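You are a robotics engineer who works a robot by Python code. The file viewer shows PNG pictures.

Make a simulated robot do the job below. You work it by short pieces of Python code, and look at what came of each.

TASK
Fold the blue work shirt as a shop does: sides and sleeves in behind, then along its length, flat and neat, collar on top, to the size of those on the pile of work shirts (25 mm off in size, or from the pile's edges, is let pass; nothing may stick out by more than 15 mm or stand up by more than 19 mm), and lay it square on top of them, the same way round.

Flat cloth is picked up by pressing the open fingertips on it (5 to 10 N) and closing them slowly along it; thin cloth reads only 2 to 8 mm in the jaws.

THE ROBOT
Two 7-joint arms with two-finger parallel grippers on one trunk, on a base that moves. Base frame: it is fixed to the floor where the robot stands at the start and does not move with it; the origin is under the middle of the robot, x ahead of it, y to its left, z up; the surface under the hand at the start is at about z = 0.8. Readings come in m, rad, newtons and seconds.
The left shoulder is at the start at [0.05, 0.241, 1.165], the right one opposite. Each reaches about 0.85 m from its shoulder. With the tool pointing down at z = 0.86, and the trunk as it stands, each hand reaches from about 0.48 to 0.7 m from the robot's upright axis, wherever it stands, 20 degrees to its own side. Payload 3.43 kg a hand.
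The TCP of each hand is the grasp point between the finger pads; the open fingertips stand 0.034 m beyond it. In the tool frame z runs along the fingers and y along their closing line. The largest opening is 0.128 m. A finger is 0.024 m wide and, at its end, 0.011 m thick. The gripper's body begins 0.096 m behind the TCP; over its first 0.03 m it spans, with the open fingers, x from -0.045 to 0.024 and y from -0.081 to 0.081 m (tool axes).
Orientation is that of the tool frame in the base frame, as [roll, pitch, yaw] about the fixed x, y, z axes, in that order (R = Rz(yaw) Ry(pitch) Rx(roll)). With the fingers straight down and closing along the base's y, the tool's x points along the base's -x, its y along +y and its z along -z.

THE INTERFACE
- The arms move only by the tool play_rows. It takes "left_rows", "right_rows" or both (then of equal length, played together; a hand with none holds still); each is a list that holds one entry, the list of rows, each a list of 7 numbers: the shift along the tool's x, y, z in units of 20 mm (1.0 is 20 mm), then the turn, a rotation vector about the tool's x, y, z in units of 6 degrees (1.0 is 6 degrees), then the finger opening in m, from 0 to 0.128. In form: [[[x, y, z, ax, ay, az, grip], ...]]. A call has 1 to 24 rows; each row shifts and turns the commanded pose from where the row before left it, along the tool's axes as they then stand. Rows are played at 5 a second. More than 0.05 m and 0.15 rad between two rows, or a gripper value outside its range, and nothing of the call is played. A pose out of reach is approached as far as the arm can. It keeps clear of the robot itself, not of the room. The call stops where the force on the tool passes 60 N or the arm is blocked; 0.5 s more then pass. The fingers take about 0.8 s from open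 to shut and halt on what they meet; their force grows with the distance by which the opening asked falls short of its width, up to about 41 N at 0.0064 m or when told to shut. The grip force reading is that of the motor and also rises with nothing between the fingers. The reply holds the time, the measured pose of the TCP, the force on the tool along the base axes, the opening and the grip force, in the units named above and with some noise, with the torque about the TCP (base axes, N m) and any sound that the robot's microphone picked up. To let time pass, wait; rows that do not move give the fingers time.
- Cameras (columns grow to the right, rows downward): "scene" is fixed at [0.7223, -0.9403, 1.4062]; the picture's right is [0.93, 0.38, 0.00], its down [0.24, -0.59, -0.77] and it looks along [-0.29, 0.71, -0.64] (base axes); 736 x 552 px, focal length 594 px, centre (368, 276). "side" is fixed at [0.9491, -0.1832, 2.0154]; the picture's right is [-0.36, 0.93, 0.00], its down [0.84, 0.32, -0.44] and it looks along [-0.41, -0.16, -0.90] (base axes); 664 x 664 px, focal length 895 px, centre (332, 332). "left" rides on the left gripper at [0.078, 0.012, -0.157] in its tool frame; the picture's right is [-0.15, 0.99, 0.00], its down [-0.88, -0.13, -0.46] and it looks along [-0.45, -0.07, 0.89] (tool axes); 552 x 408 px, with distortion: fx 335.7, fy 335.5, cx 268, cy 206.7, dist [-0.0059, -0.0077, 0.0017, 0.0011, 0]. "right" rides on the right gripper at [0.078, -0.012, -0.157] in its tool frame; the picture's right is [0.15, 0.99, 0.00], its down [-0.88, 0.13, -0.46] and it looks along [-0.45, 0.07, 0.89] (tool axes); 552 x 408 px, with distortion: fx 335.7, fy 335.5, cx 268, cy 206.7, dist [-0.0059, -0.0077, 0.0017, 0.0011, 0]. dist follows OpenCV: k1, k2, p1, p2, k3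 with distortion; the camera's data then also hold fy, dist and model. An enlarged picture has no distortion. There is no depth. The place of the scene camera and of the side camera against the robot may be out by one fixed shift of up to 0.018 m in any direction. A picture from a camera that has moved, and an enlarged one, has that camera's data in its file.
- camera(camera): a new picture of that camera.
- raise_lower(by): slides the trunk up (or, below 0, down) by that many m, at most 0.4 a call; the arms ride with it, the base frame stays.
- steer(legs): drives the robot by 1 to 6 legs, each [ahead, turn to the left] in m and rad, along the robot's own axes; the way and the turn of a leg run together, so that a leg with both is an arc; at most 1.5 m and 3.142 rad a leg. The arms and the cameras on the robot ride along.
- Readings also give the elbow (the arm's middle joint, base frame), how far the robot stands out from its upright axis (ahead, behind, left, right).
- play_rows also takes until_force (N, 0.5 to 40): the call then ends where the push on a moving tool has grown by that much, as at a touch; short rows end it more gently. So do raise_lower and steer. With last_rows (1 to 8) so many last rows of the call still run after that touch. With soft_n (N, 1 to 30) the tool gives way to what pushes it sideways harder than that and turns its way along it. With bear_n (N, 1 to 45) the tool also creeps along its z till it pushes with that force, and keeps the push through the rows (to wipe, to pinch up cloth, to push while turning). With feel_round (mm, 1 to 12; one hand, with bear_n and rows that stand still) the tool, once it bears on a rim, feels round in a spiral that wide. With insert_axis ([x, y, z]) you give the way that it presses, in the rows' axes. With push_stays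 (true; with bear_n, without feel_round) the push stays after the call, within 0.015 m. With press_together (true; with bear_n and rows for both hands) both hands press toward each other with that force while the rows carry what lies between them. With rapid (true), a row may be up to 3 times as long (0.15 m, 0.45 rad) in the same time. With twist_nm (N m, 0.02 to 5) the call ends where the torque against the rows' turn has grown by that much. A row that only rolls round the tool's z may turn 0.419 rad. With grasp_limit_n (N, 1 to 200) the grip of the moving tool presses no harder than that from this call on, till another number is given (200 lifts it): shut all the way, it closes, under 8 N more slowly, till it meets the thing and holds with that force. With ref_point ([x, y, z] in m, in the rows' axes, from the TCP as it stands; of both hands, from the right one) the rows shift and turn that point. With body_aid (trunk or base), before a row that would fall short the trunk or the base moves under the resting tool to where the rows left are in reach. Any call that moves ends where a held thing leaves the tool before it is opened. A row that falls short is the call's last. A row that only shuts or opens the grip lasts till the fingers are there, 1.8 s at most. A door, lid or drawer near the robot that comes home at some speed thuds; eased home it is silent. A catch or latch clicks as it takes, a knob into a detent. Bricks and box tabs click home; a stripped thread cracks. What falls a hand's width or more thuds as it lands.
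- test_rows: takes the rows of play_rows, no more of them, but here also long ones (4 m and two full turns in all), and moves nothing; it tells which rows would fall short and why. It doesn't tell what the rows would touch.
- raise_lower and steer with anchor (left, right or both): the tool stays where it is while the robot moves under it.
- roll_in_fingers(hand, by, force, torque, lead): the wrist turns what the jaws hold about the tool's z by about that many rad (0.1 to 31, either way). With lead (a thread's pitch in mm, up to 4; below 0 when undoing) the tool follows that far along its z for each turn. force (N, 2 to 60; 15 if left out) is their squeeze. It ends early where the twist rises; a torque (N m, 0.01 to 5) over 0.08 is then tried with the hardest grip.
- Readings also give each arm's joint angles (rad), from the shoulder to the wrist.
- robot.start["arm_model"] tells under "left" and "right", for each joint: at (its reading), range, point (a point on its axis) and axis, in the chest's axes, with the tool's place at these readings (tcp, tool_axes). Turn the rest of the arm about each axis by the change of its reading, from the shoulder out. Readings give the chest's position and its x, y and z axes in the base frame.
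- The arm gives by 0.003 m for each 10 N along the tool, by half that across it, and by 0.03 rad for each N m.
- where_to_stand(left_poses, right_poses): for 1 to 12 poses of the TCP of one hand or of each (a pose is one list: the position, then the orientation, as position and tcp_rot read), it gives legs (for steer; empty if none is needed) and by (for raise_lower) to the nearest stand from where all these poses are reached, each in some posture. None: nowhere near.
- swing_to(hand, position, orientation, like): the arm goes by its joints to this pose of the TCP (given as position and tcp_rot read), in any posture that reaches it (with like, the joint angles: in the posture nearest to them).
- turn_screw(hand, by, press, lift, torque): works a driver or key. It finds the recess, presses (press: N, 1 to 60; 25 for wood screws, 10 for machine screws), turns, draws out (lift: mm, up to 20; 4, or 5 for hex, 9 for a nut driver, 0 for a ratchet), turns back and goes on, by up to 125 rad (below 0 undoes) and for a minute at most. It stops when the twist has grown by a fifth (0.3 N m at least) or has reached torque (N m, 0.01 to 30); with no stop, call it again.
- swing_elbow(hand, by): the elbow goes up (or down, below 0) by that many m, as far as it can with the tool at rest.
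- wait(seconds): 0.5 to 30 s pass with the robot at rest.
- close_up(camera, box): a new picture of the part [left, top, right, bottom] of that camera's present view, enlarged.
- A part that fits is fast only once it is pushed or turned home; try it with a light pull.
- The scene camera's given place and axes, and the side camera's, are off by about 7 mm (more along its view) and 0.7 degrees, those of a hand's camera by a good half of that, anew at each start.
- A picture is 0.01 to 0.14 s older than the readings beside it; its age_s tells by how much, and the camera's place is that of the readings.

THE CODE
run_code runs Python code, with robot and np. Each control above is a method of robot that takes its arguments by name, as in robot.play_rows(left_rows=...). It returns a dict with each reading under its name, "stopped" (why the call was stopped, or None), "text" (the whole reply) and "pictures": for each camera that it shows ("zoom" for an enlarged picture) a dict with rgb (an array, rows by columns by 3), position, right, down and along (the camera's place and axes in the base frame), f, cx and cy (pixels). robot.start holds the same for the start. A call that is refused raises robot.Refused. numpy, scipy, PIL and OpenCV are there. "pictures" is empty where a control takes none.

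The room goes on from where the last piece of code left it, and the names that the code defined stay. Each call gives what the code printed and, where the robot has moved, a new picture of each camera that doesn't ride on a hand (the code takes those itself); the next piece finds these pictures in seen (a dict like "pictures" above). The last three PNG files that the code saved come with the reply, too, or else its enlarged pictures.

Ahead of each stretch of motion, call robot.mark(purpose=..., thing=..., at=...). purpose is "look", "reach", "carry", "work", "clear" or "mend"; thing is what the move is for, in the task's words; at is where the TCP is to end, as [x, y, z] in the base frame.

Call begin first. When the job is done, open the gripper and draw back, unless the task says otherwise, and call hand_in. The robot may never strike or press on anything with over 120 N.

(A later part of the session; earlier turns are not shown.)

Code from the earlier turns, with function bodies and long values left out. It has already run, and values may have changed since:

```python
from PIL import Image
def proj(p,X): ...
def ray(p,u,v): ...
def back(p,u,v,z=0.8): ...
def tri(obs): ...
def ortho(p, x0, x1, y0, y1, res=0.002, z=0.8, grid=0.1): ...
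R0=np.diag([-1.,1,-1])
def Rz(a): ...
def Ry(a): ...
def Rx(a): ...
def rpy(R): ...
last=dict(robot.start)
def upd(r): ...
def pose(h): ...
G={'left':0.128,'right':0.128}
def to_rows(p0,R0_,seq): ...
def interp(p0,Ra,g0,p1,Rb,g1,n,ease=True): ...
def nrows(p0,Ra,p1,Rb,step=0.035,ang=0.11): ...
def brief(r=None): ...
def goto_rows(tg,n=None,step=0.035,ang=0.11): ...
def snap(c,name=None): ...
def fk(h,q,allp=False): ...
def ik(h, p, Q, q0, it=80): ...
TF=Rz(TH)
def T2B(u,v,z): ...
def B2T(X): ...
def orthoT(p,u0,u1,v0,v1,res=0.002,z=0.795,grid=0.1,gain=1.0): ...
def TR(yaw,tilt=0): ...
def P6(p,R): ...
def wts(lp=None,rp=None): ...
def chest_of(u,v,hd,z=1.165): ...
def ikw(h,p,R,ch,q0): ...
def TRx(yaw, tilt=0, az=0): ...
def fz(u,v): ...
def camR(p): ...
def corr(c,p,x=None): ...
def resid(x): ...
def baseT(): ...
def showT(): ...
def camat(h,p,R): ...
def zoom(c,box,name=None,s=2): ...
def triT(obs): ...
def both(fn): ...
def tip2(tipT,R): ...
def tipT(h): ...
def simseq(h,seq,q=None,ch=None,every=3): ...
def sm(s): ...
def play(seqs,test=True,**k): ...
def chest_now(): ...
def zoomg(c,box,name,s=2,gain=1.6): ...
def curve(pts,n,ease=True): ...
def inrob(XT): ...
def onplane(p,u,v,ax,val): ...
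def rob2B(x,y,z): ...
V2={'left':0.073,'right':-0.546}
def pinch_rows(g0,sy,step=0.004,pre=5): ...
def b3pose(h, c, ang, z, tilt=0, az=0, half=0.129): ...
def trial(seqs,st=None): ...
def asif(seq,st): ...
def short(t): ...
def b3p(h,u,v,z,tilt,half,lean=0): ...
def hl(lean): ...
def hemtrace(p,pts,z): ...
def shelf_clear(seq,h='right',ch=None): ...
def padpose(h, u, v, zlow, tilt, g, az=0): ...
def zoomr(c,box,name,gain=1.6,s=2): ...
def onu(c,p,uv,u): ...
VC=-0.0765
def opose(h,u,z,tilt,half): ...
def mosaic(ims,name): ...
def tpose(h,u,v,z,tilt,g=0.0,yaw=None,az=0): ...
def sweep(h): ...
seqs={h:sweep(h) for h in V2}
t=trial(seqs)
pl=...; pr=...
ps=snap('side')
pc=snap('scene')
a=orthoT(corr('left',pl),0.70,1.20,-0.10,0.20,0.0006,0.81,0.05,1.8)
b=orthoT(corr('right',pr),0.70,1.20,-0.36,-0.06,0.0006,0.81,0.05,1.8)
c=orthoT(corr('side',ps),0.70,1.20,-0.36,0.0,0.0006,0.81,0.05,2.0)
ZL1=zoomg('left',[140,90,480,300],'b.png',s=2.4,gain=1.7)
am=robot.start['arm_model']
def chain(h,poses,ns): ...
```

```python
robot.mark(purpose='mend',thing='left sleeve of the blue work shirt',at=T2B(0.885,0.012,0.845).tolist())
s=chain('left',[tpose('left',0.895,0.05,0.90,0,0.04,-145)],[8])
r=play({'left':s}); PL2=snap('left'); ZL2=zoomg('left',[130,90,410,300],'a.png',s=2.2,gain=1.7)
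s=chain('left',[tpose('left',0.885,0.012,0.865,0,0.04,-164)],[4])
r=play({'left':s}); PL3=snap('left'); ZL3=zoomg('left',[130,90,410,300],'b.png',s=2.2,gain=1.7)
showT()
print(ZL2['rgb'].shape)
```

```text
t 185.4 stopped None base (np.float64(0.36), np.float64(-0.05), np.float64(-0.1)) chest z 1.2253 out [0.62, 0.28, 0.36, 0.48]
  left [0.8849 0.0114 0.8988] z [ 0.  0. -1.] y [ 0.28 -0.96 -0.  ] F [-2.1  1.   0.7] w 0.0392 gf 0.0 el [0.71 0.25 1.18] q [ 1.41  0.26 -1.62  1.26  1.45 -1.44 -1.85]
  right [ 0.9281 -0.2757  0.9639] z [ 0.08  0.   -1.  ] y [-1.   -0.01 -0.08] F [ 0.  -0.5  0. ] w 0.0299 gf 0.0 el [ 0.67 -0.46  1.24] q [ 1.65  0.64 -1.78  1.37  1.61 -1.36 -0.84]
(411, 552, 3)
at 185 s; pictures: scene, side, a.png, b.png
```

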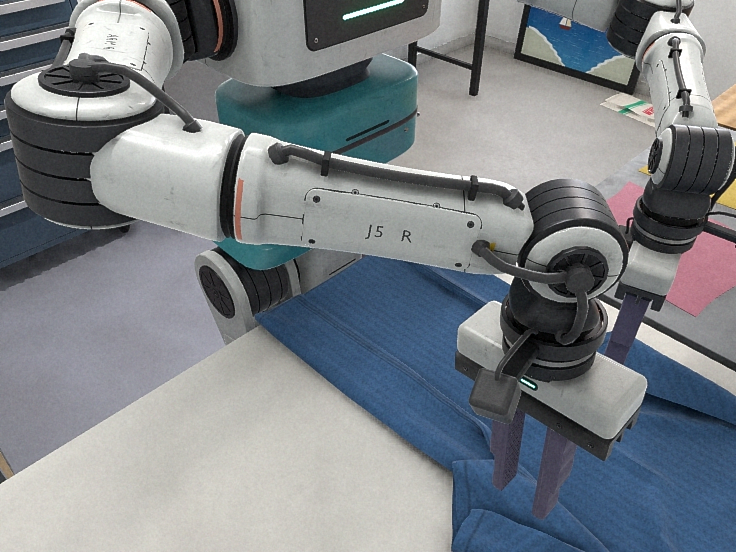

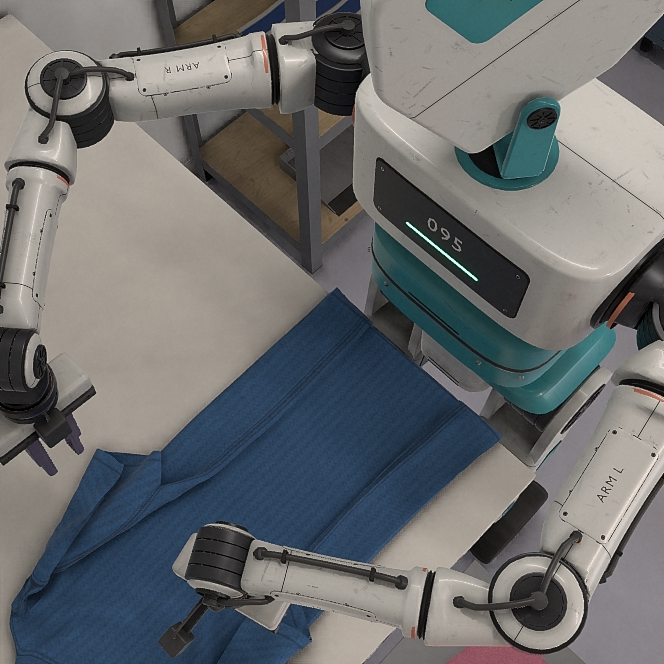

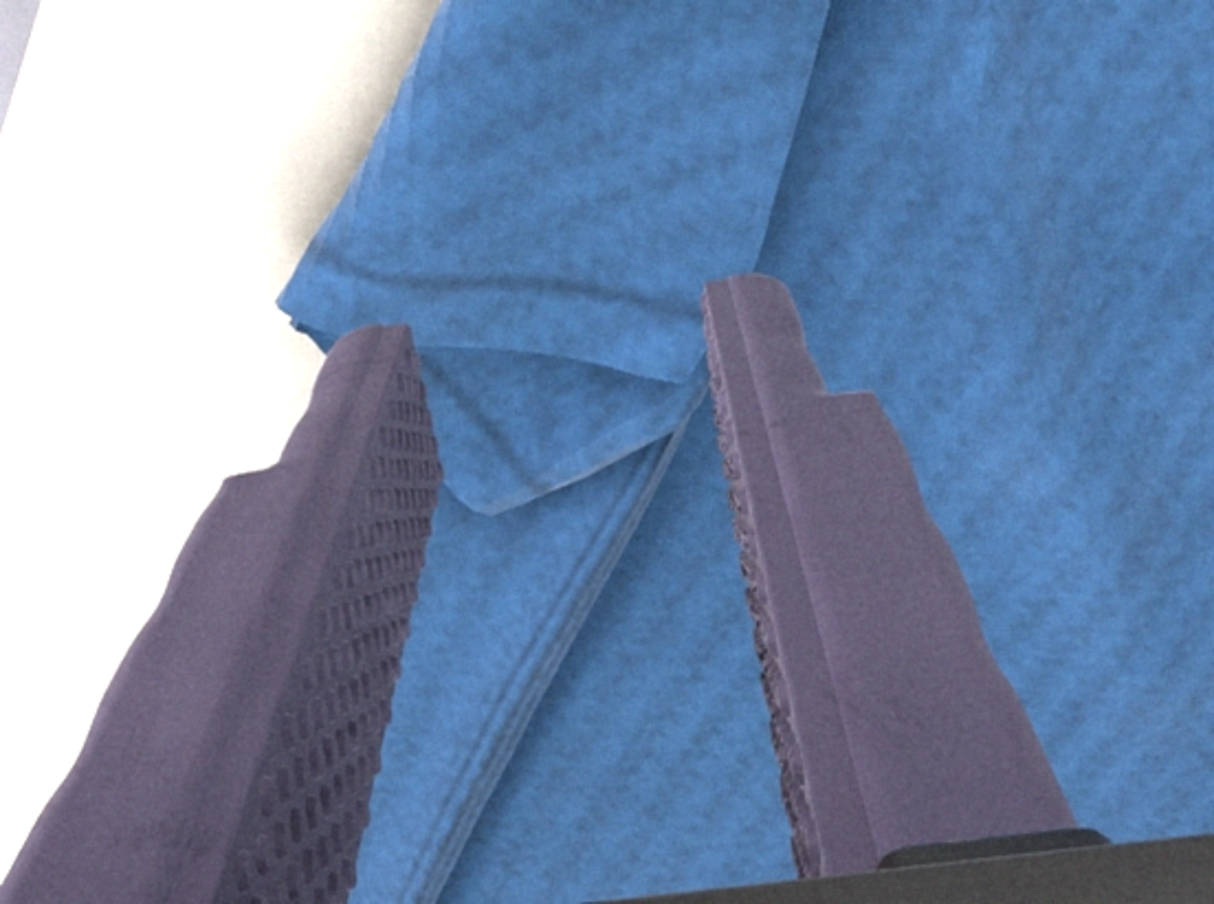

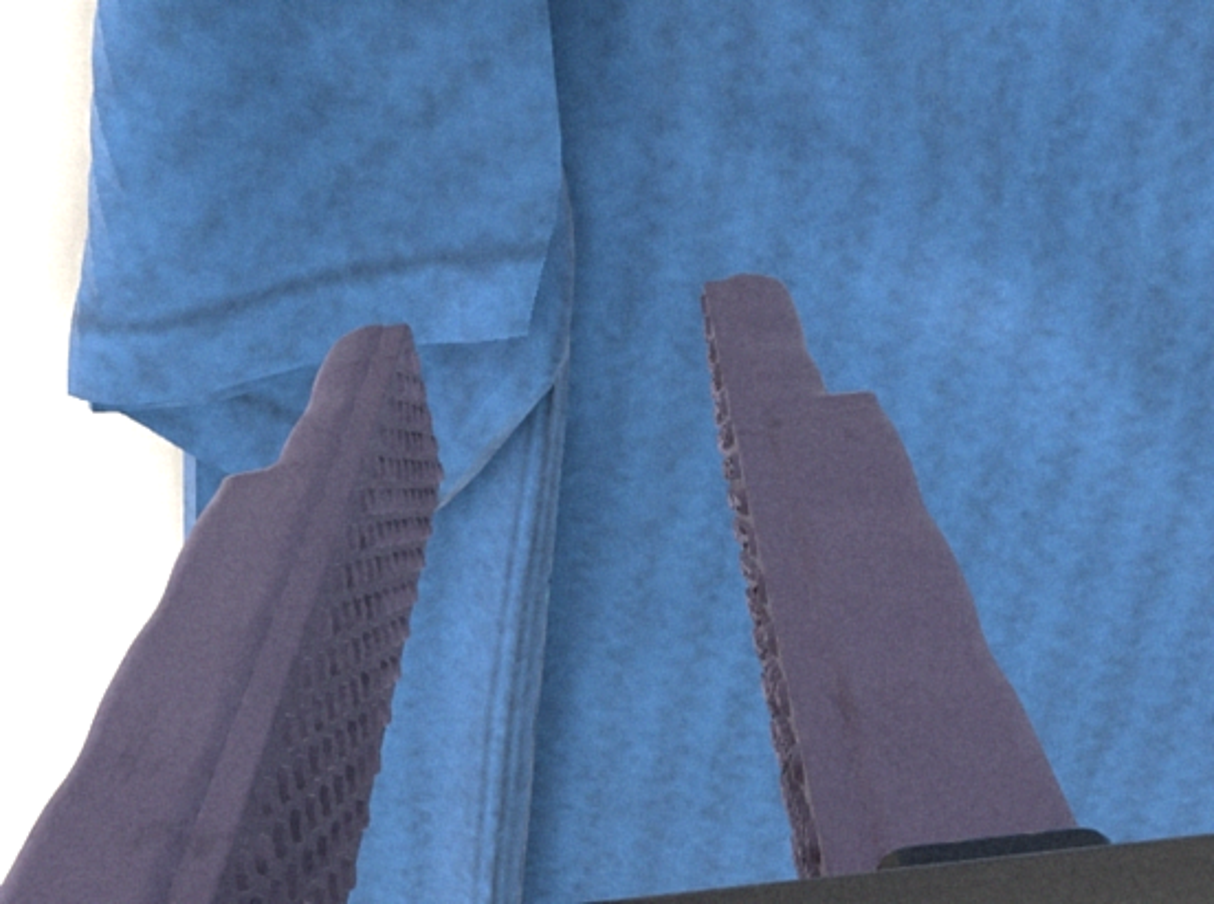

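```python
k=2.2
print('top',triT([('left',ZL2,683/k,383/k),('left',ZL3,528/k,337/k)]))
print('outer',triT([('left',ZL2,278/k,302/k),('left',ZL3,69/k,395/k),('left',ZL1,123/2.4,351/2.4)]))
print('outer',triT([('left',ZL2,278/k,302/k),('left',ZL3,69/k,395/k)]))
print('bottom',triT([('left',ZL2,490/k,513/k),('left',ZL1,86/2.4,575/2.4)]))
# dense height by plane sweep
import cv2
def hmap(obs,u0,u1,v0,v1,res=0.0005,zs=np.arange(0.798,0.842,0.001),win=25):
    sc=[]
    for z in zs:
        ims=[orthoT(corr(c,p),u0,u1,v0,v1,res,z,10.0,1.0)[...,2].astype(np.float32) for c,p in obs]
        ims=[cv2.GaussianBlur(i,(0,0),1.0)-cv2.GaussianBlur(i,(0,0),6) for i in ims]
        s=0;n=0
        for i in range(len(ims)):
            for j in range(i):
                a,b=ims[i],ims[j]
                s=s+cv2.blur(a*b,(win,win))/np.sqrt(cv2.blur(a*a,(win,win))*cv2.blur(b*b,(win,win))+1e-6); n+=1
        sc.append(s/n)
    sc=np.array(sc); return zs[sc.argmax(0)],sc.max(0)
H,S=hmap([('left',ZL2),('left',ZL3)],0.82,0.96,-0.06,0.10)
print(H.shape)
vs=np.arange(0.08,-0.051,-0.01); print('     ',' '.join('%5.2f'%v for v in vs))
for u in np.arange(0.95,0.829,-0.01):
    print('%.2f '%u,' '.join(('%5.0f'%((H[int((0.96-u)/0.0005),int((0.10-v)/0.0005)]-0.8)*1000) if S[int((0.96-u)/0.0005),int((0.10-v)/0.0005)]>0.45 else '    .') for v in vs))
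Image.fromarray(orthoT(corr('left',ZL3),0.82,0.96,-0.06,0.10,0.0002,0.818,0.01,1.7)).save('a.png')
```

```text
top (array([0.8754, 0.0176, 0.8233]), [[-0.3, 0.5], [-0.0, -0.5]])
outer (array([0.8538, 0.0948, 0.8209]), [[-0.5, 0.7], [-0.3, -2.6], [-0.9, 0.7]])
outer (array([0.8537, 0.0946, 0.8212]), [[-0.5, 1.5], [-0.2, -1.7]])
bottom (array([0.829 , 0.0383, 0.8167]), [[-0.1, 0.2], [0.1, -0.1]])
(280, 320)
       0.08  0.07  0.06  0.05  0.04  0.03  0.02  0.01  0.00 -0.01 -0.02 -0.03 -0.04 -0.05
0.95      .     .     .     .     .     .     .     .     .     .     .     .     .     .
0.94     41    27     .     .     .     .     .     .     .     .     .     .     .     .
0.93     -2     .     .     .     .     .     .     .     .     .     .     .     .     .
0.92      .     .     .     .     .    16    15     .     5     4     7    10     9     5
0.91     29    28    23    19    16    16    15    15     3     2     3     6     9     8
0.90     29    28    22    18    16    17    16    16     2     2     2     3     6    10
0.89     29    28    22    18    16    17    21     .    -2    33    -2     2     4     6
0.88     30    28    21    17    16    19    24     .    41     .    17    41     .     3
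0.87     28    24    21     .     .    11    19    17    16     .     .    35    39     .
0.86      9     7    20    18     .     4    17    15     3     .     .     .    19     .
0.85     15     .     .     0     .    12    16    15     3     8     .     .     .     .
0.84      .     .     .     .     .    10    14    15     8     0     .     .     .     .
0.83      .     .     .     .     .    37    14    15     7     2     .     .     .     .
at 185 s; pictures: a.png
```

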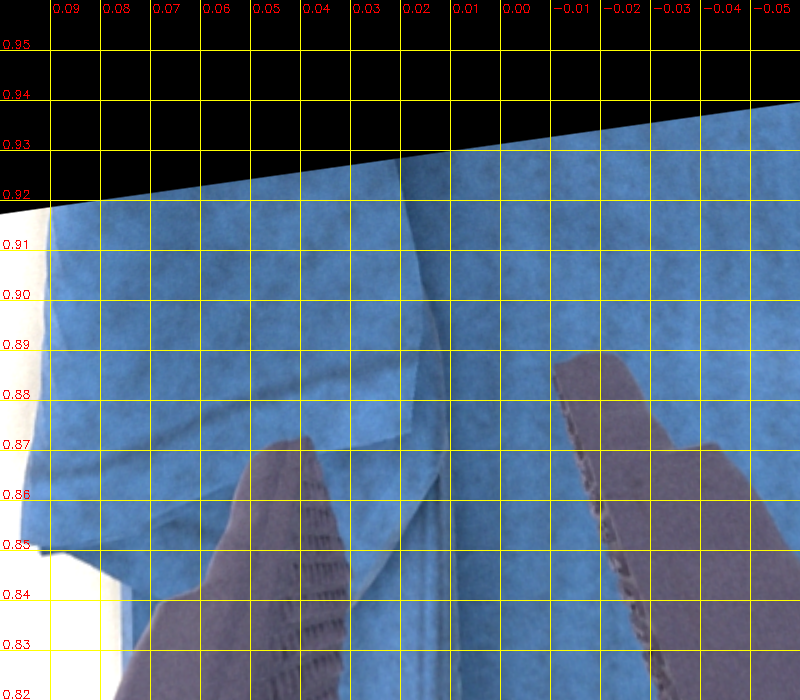

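```python
def gp(h,A,B,yaw):
    # pose from the two pad-tip centres A, B (table frame); yaw picks the side of the camera
    A=np.array(A,float);B=np.array(B,float); d=B-A; g=np.linalg.norm(d); d/=g
    Q=Rz(yaw)@R0; y=Q[:,1]
    if y@d<0: d=-d
    zz=np.array([0,0,-1.0]); zz=zz-d*(zz@d); zz/=np.linalg.norm(zz)
    R=TF@np.column_stack([np.cross(d,zz),d,zz])
    return tip2((A+B)/2,R),R,g
A=np.array([0.881,0.009,0.8165]);B=np.array([0.884,0.052,0.8125])
g0=gp('left',A,B,-180); up=(g0[0]+[0,0,0.018],g0[1],g0[2])
robot.mark(purpose='mend',thing='left sleeve of the blue work shirt',at=g0[0].tolist())
s=chain('left',[up,g0],[4,3])
r=play({'left':s}); showT()
Z1=zoomg('left',[190,110,370,245],'a.png',s=1.6,gain=1.7)
```

```text
t 187.1 stopped None base (np.float64(0.36), np.float64(-0.05), np.float64(-0.1)) chest z 1.2274 out [0.62, 0.28, 0.39, 0.48]
  left [0.8834 0.0338 0.8491] z [-0.01 -0.1  -1.  ] y [-0.06 -0.99  0.1 ] F [-4.   1.1  3.6] w 0.0421 gf 0.1 el [0.7  0.28 1.15] q [ 1.32  0.35 -1.63  1.27  1.45 -1.28 -2.29]
  right [ 0.9281 -0.2757  0.9638] z [ 0.08  0.   -1.  ] y [-1.   -0.01 -0.08] F [-0.5  0.2  0.2] w 0.0299 gf 0.1 el [ 0.67 -0.46  1.24] q [ 1.64  0.64 -1.78  1.37  1.61 -1.36 -0.84]
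at 187 s; pictures: scene, side, a.png
```

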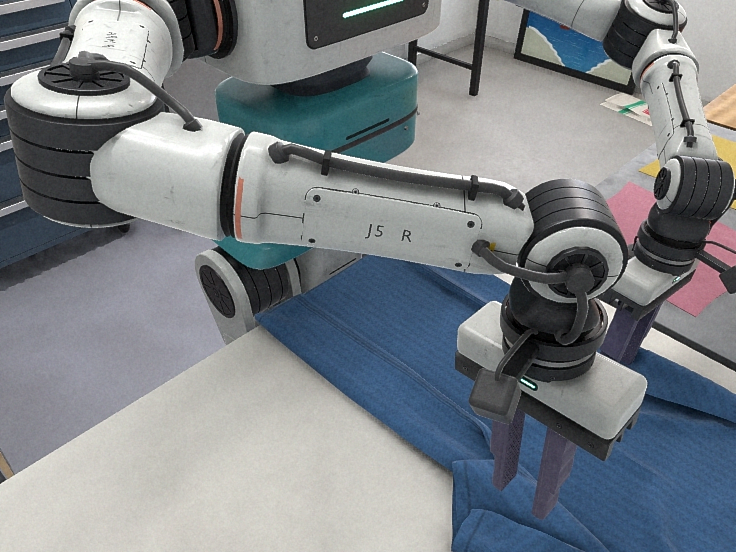

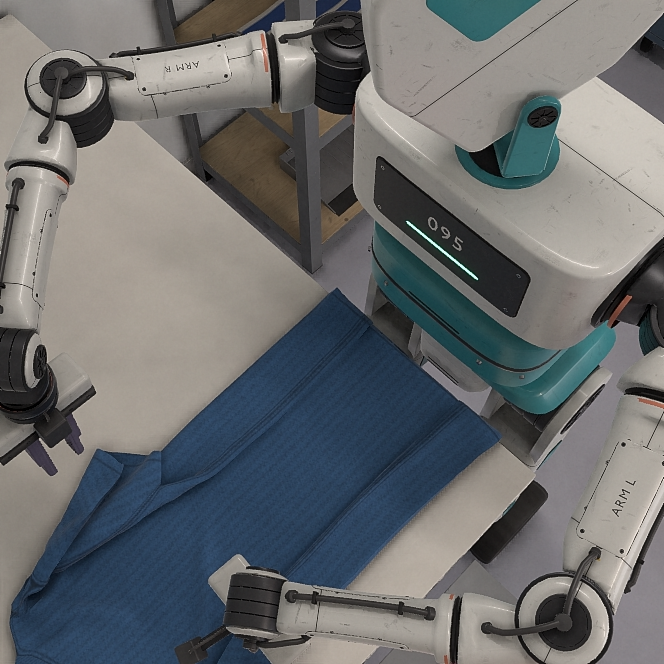

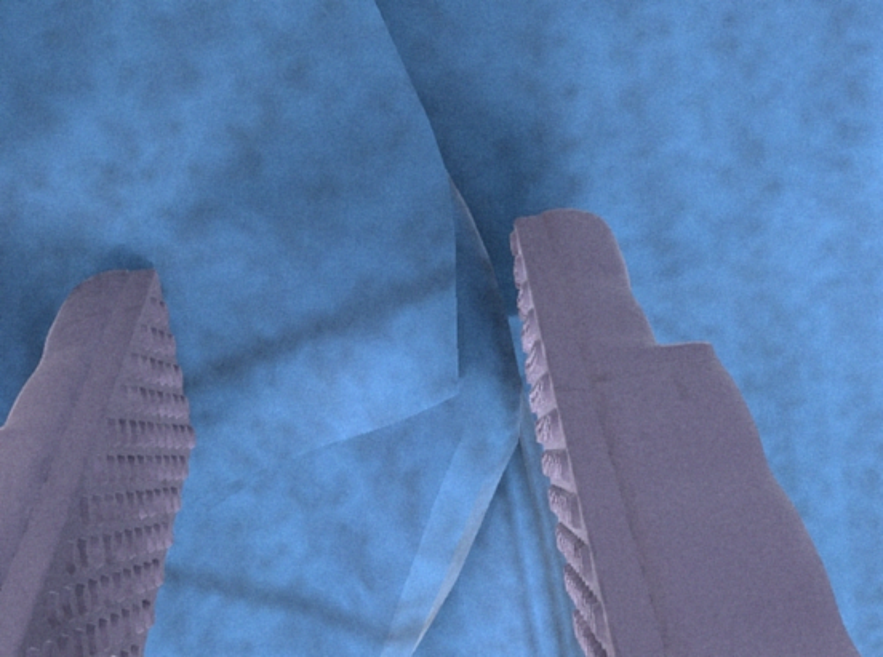

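```python
def closing(h,A0,B0,A1,B1,yaw,n):
    return [gp(h,np.array(A0)+(np.array(A1)-A0)*i/n,np.array(B0)+(np.array(B1)-B0)*i/n,yaw) for i in range(1,n+1)]
A1=np.array([0.8822,0.026,0.8150]);B1=np.array([0.8836,0.047,0.8130])
r=play({'left':closing('left',A,B,A1,B1,-180,4)}); showT()
Z1=zoomg('left',[190,110,370,245],'a.png',s=1.6,gain=1.7)
```

```text
t 188.2 stopped None base (np.float64(0.36), np.float64(-0.05), np.float64(-0.1)) chest z 1.2274 out [0.62, 0.28, 0.4, 0.48]
  left [0.8832 0.0391 0.8484] z [-0.   -0.09 -1.  ] y [-0.08 -0.99  0.09] F [-3.8 -1.4  1.5] w 0.0193 gf 0.1 el [0.7  0.28 1.15] q [ 1.32  0.37 -1.64  1.28  1.44 -1.28 -2.29]
  right [ 0.928  -0.2756  0.964 ] z [ 0.08  0.   -1.  ] y [-1.   -0.01 -0.08] F [-0.5  0.2  0.2] w 0.0299 gf 0.0 el [ 0.67 -0.46  1.24] q [ 1.64  0.64 -1.78  1.37  1.61 -1.36 -0.84]
at 188 s; pictures: scene, side, a.png
```

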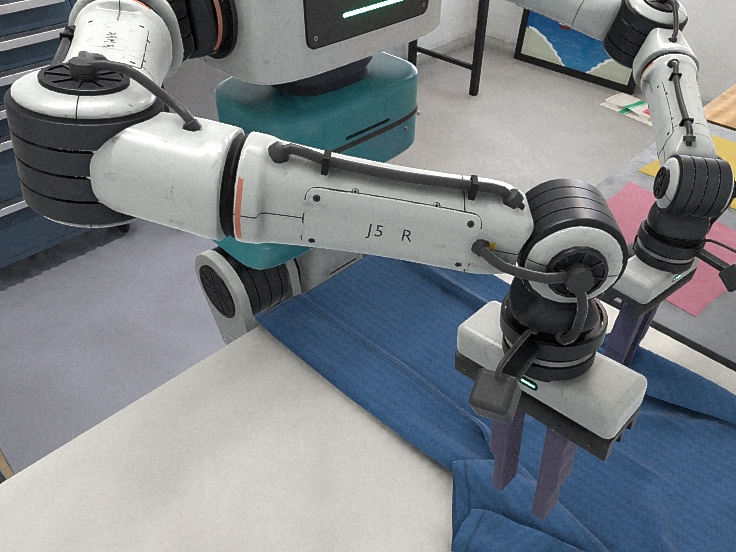

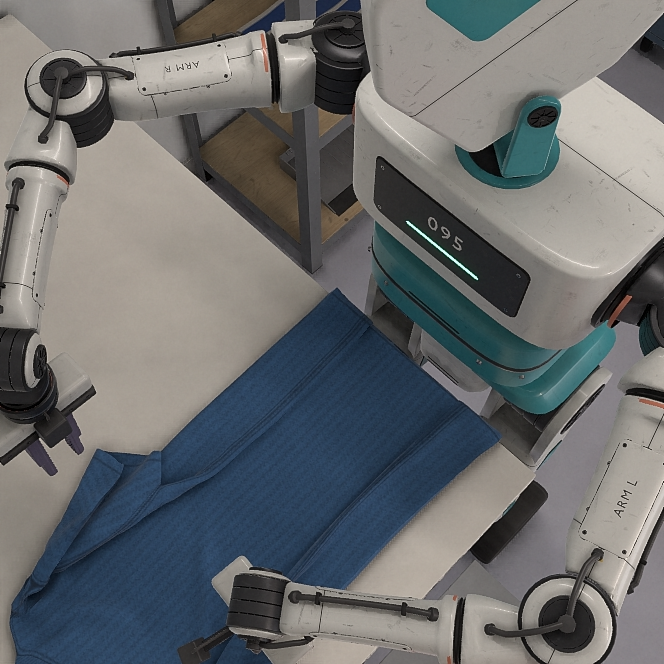

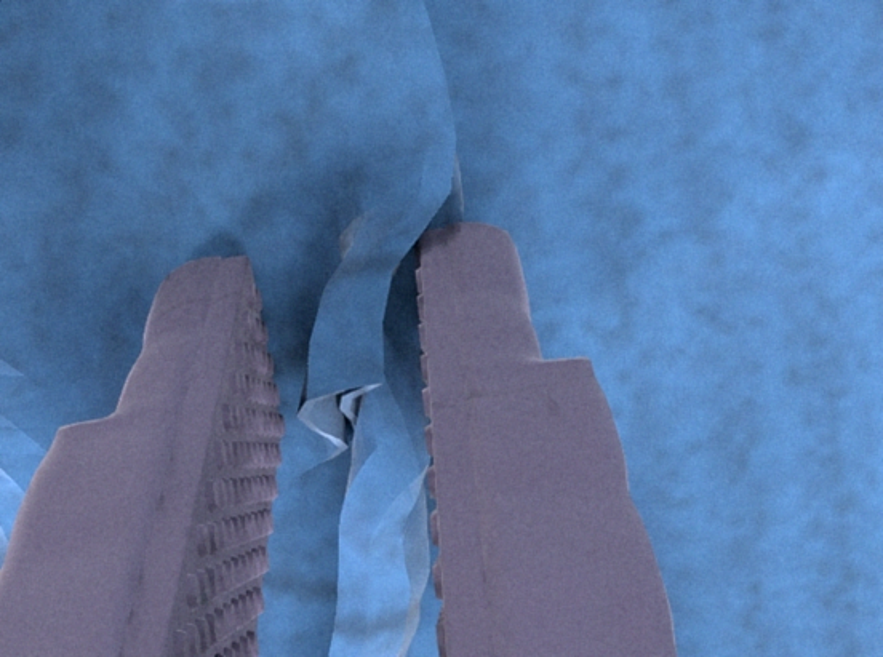

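```python
Z2=zoomg('left',[235,145,305,215],'a.png',s=2.0,gain=1.9)
Z3=zoomg('left',[130,60,410,300],'b.png',s=2.0,gain=1.8)
Z4=zoomg('scene',[570,300,680,400],'c.png',s=1.3,gain=1.5)
```

```text
at 188 s; pictures: a.png, b.png, c.png
```

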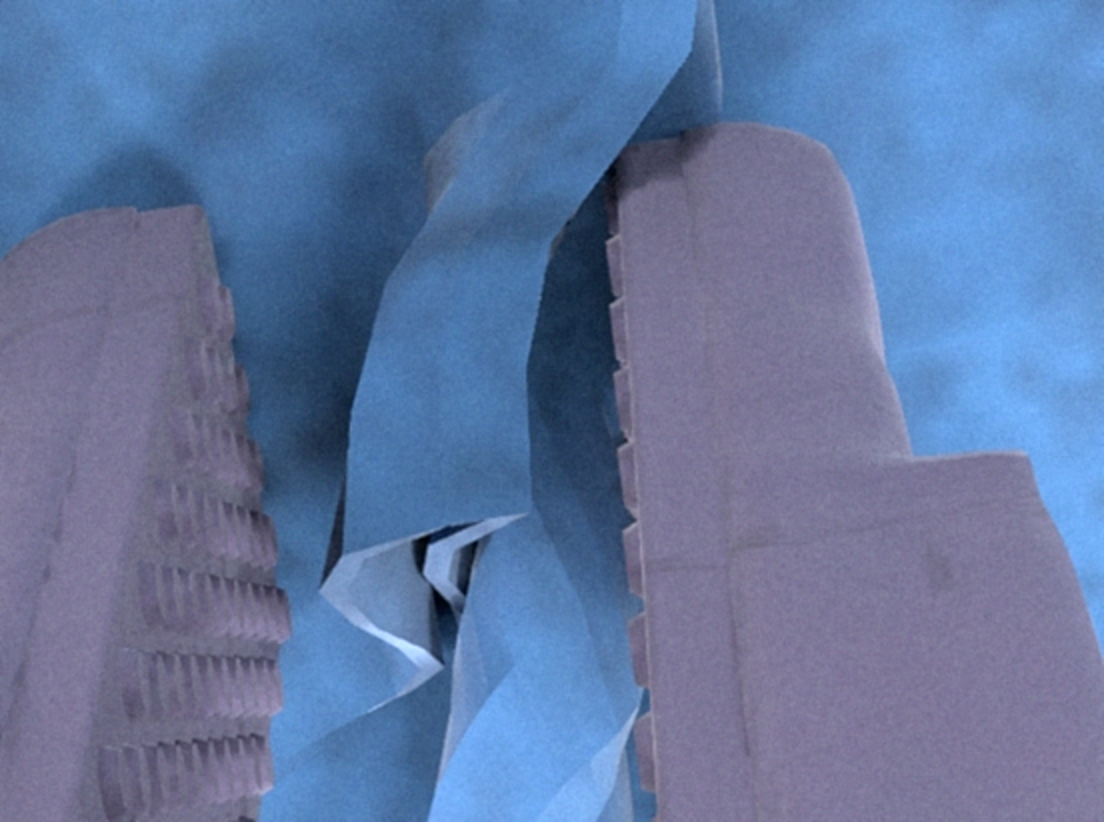

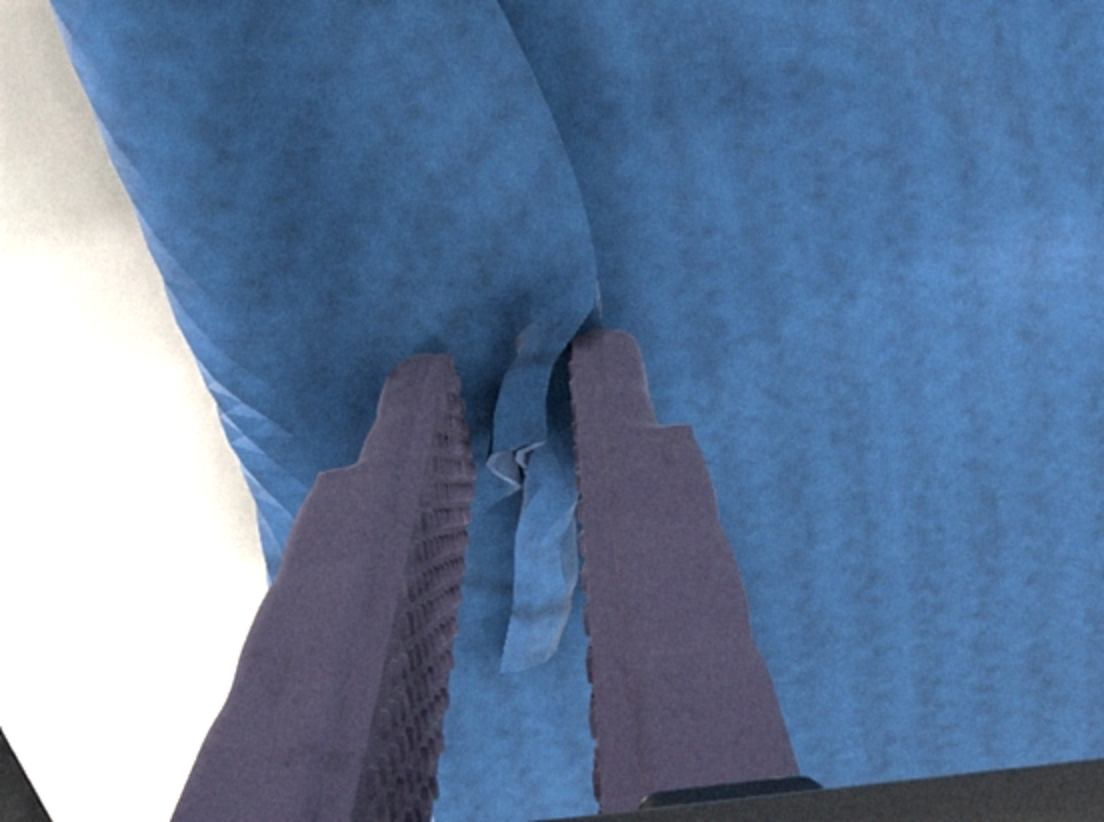

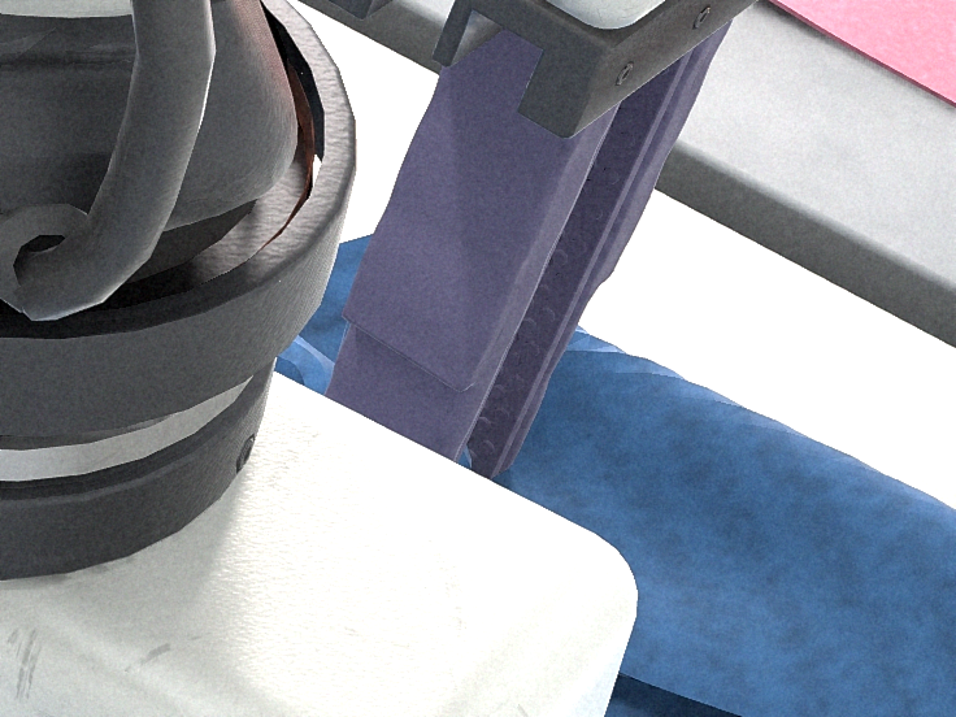

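```python
p,R,g=gp('left',A1+[0,0.002,0.004],B1+[0,-0.004,0.004],-180)
s=[(p,R,0.014),(p,R,0.0),(p,R,0.0),(p,R,0.0)]
r=play({'left':s}); print(last['left_grip_width'],last['left_grasp_force'])
s=chain('left',[tpose('left',0.892,0.022,0.865,0,0.0,-174)],[4])
r=play({'left':s}); showT()
Z3=zoomg('left',[130,60,410,300],'b.png',s=2.0,gain=1.8)
Z4=zoomg('scene',[540,270,736,450],'c.png',s=1.3,gain=1.5)
```

```text
0.0041 41.1
t 191.7 stopped None base (np.float64(0.36), np.float64(-0.05), np.float64(-0.1)) chest z 1.2274 out [0.63, 0.28, 0.37, 0.48]
  left [0.8915 0.0218 0.8989] z [ 0. -0. -1.] y [ 0.1  -0.99  0.  ] F [-3.2  3.1 -0.4] w 0.0041 gf 41.3 el [0.71 0.26 1.18] q [ 1.41  0.28 -1.61  1.25  1.45 -1.44 -2.06]
  right [ 0.9281 -0.2757  0.9639] z [ 0.08  0.   -1.  ] y [-1.   -0.01 -0.08] F [-0.2 -0.8  0.6] w 0.0299 gf 0.0 el [ 0.67 -0.46  1.24] q [ 1.64  0.64 -1.78  1.37  1.61 -1.36 -0.84]
at 192 s; pictures: scene, side, b.png, c.png
```

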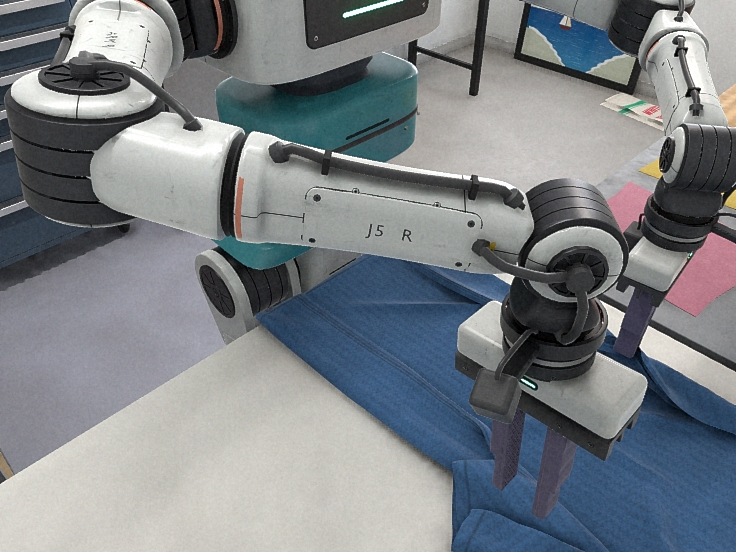

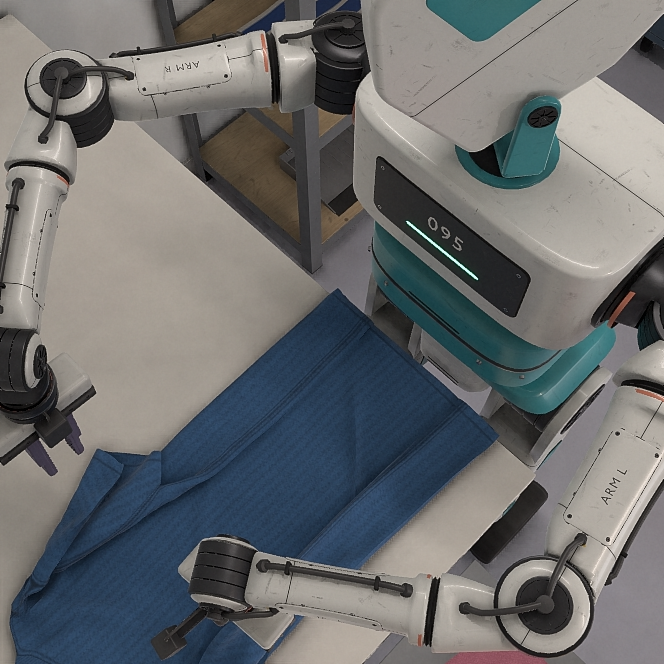

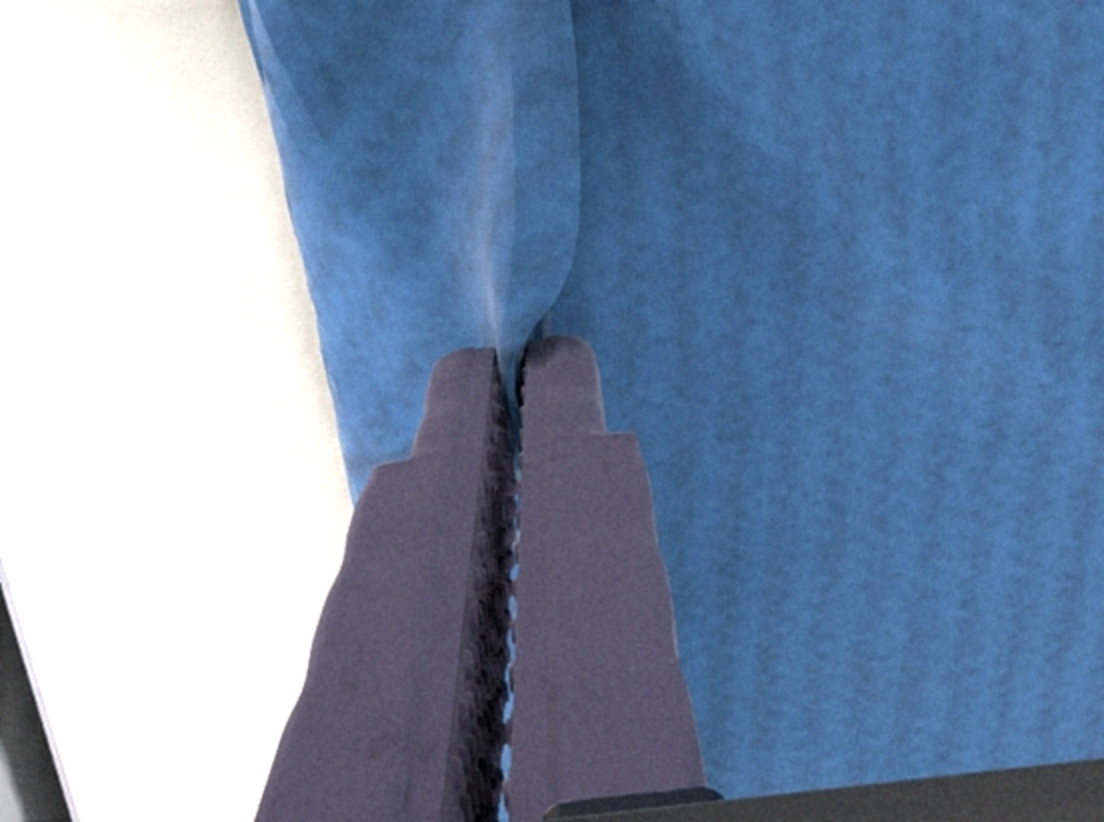

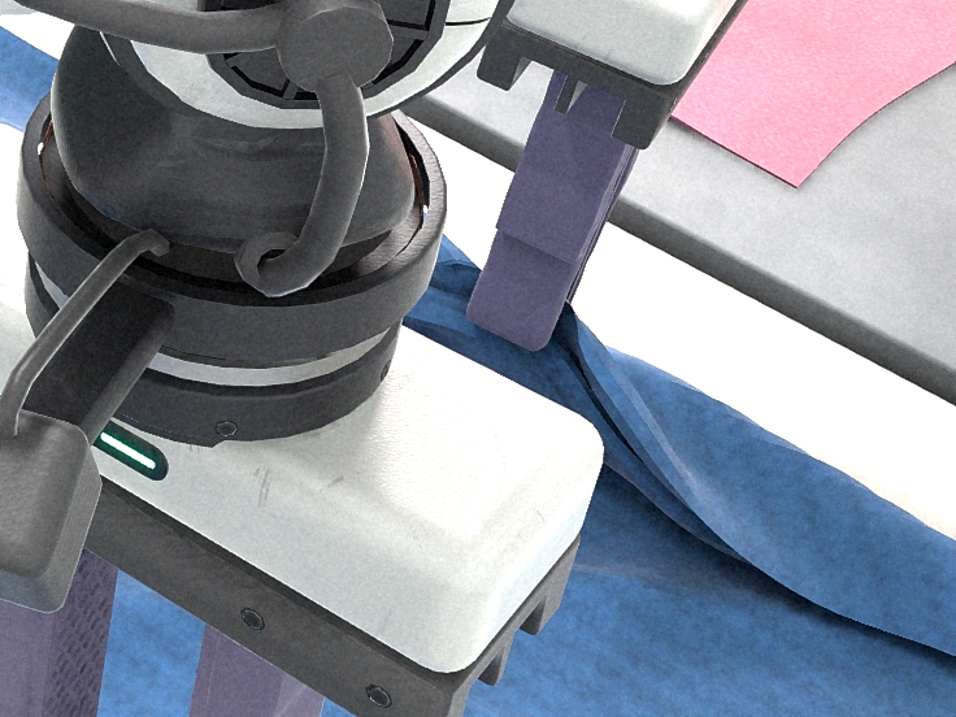

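```python
robot.mark(purpose='mend',thing='left side of the blue work shirt',at=T2B(0.88,-0.04,0.855).tolist())
s=chain('left',[tpose('left',0.886,-0.012,0.852,0,0.0,-172),tpose('left',0.881,-0.040,0.821,0,0.0,-170)],[3,4])
r=play({'left':s}); showT()
PLa=snap('left'); ps=snap('side')
a=orthoT(corr('left',PLa),0.70,1.20,-0.15,0.15,0.0006,0.81,0.05,1.8)
c=orthoT(corr('side',ps),0.42,1.20,-0.36,0.16,0.00094,0.81,0.05,2.0)
mosaic([a,c],'a.png')
```

```text
t 193.6 stopped None base (np.float64(0.36), np.float64(-0.05), np.float64(-0.1)) chest z 1.2269 out [0.62, 0.28, 0.31, 0.48]
  left [ 0.8814 -0.0398  0.855 ] z [-0. -0. -1.] y [ 0.17 -0.99  0.  ] F [-3.2  3.4  0.9] w 0.0041 gf 41.0 el [0.71 0.2  1.15] q [ 1.34  0.09 -1.66  1.08  1.42 -1.37 -1.96]
  right [ 0.9281 -0.2757  0.964 ] z [ 0.08  0.   -1.  ] y [-1.   -0.01 -0.08] F [-0.1 -0.8  0.5] w 0.0299 gf 0.1 el [ 0.67 -0.46  1.24] q [ 1.65  0.64 -1.78  1.37  1.61 -1.36 -0.84]
at 194 s; pictures: scene, side, a.png
```

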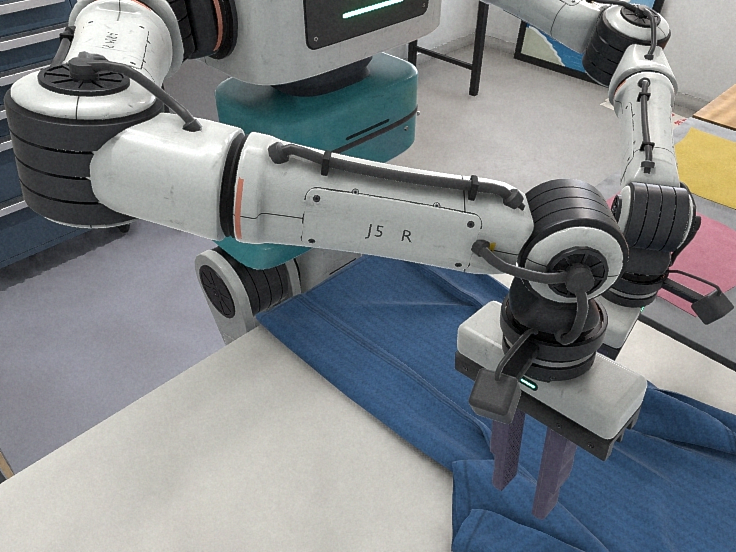

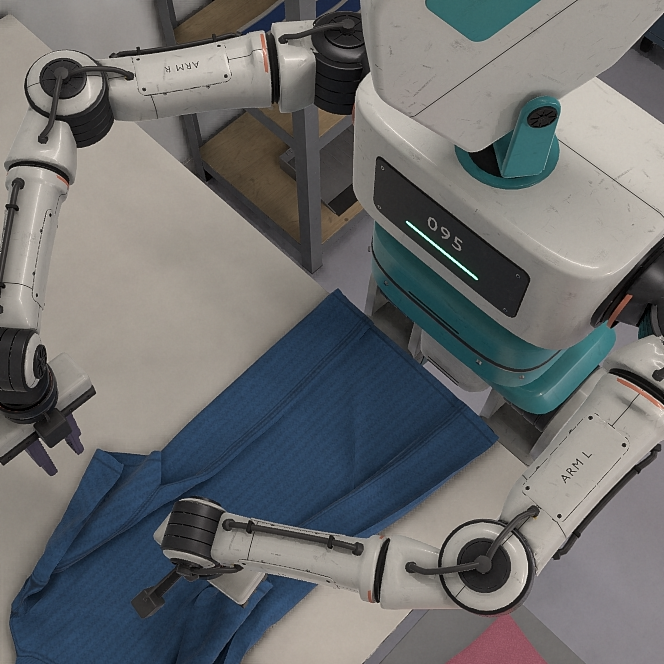

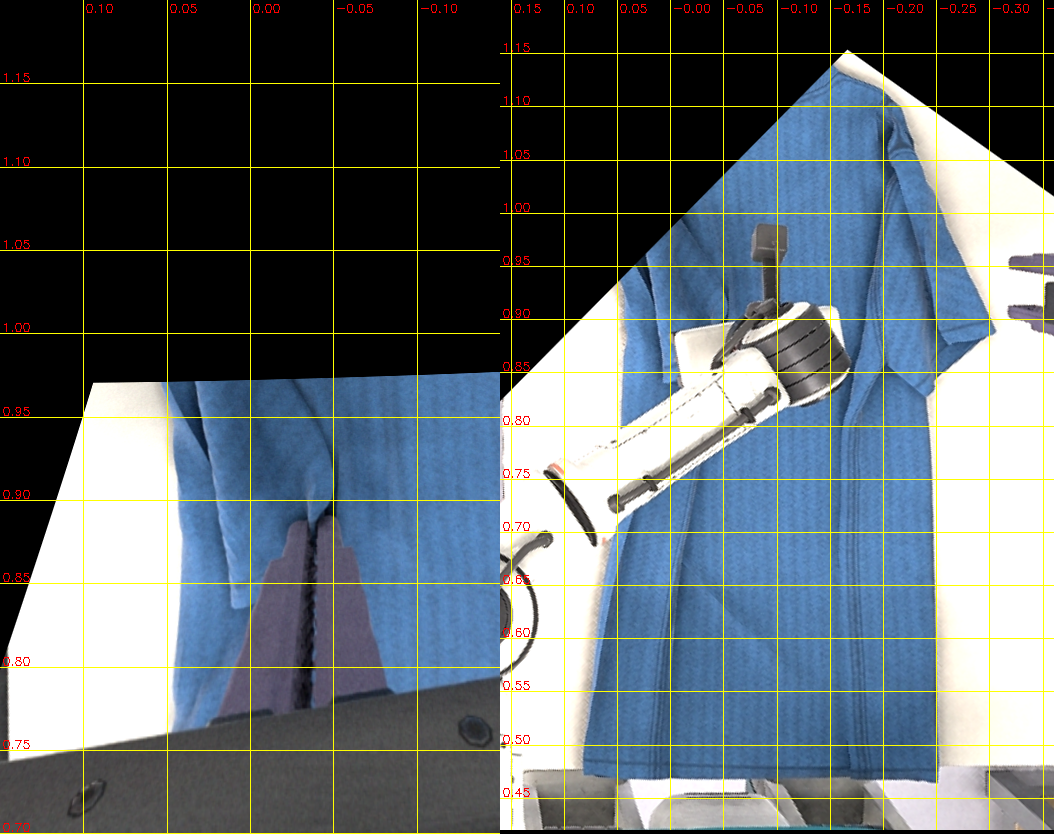

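```python
p,R=pose('left')
robot.mark(purpose='mend',thing='left sleeve of the blue work shirt',at=T2B(0.92,0.0,0.93).tolist())
s=[(p,R,0.02),(p,R,0.025),(p+[0,0,0.004],R,0.03)]
e=tpose('left',0.90,-0.055,0.885,0,0.05,-170)
s+=interp(*s[-1],*e,4)
r=play({'left':s}); Za=robot.close_up(camera='left',box=[90,0,450,270])['pictures']['zoom']
r=play({'left':chain('left',[tpose('left',0.925,0.005,0.895,0,0.05,-160)],[3])}); Zb=zoomg('left',[90,0,450,270],'b.png',2,1.7)
showT()
def hprint(obs,u0,u1,v0,v1,du=0.01,dv=0.01,thr=0.45,zs=np.arange(0.798,0.846,0.001),res=0.0005,win=25):
    H,S=hmap(obs,u0,u1,v0,v1,res,zs,win)
    vs=np.arange(v1-dv,v0+1e-6,-dv); print('     ',' '.join('%4.0f'%(v*1000) for v in vs))
    for u in np.arange(u1-du,u0+1e-6,-du):
        print('%.3f'%u,' '.join(('%4.0f'%((H[int((u1-u)/res),int((v1-v)/res)]-0.8)*1000) if S[int((u1-u)/res),int((v1-v)/res)]>thr else '   .') for v in vs))
    return H,S
hprint([('left',Za),('left',Zb)],0.82,1.03,-0.11,0.08)
Image.fromarray(orthoT(corr('left',Zb),0.80,1.06,-0.12,0.10,0.0003,0.818,0.02,1.7)).save('a.png')
```

```text
t 196.7 stopped None base (np.float64(0.36), np.float64(-0.05), np.float64(-0.1)) chest z 1.227 out [0.66, 0.28, 0.33, 0.48]
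  left [0.9251 0.0062 0.929 ] z [-0. -0. -1.] y [ 0.34 -0.94  0.  ] F [-4.  -1.1 -0.2] w 0.05 gf 0.0 el [0.72 0.22 1.19] q [ 1.46  0.16 -1.58  1.03  1.49 -1.48 -1.92]
  right [ 0.928  -0.2755  0.964 ] z [ 0.08  0.   -1.  ] y [-1.   -0.01 -0.08] F [-0.2 -0.8  0.4] w 0.0299 gf 0.1 el [ 0.67 -0.46  1.24] q [ 1.65  0.64 -1.78  1.37  1.61 -1.36 -0.84]
        70   60   50   40   30   20   10    0  -10  -20  -30  -40  -50  -60  -70  -80  -90 -100
1.020    .    .    .    .    .    .    .    .    .    .    .    .    .    .    .    .    .    .
1.010    .    .    .    .    .    .    .    .    .    .    .    .    .    .    .    .    .    .
1.000    .    .    .    .    .    .    .    .    .    .    .    .    .    .    .    .    .    .
0.990    .    .    .    .   25    .    .   -2    4    6   14    .    .    .    3    .    3    3
0.980    .    .   18   21   24   31   28   20   10    6   10   10    5    3    5    7    4    2
0.970    .    .   18   21   24   30   28   19   15    8    8   11    5    3    4    7    4    3
0.960    .    .   18   19   23   27   28   20   16   13    8   12    9    4    5    6    4    2
0.950    .   10   15   18   22   24   28   20   18   15   11   12    9    5    6    8    4    2
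0.940   -1    8    9   18   22   22   27   22   17   16   14   11   11    6    6    9    5    3
0.930    .    5    8   14   21   21   27   23   18   15   17   12   12    7    5    9    5    3
0.920    .    6   11   13   21   21   27   23   18   16    .    .    .    6    5    9    6    3
0.910    .    4   13   13   20   20   26   23   19   16    .    .    .    5    4    8    6    2
0.900    .    4    .    .   18   19   24   22   19   16    .    .    .    .    2    5    5    3
0.890    .    1    .    .   15   19   24   20   17   16   16    .    .    .    .    .    .   45
0.880    .    .    .    .    .   19   24   18   44   16   17   32    1   21    .    .    .    .
0.870    .    .    .    .   39   19   23    4    .   14   15   26    .    .    .    .    .    .
0.860    .    .    .    .   39   19   22    0    .    .   20   26   27    .   43    .    .    .
0.850    .    .    .    .   36   19    .   -2    .    .   21   25   25    8    .    .    .    .
0.840    .    .    .    .    .    .    .   40    .   23   22   25   23    .    .    .    .    .
0.830    .    .    .    .    .    .   41   36    .    .   27   24    .    .    .   13    .    .
at 197 s; pictures: scene, side, b.png, a.png
```

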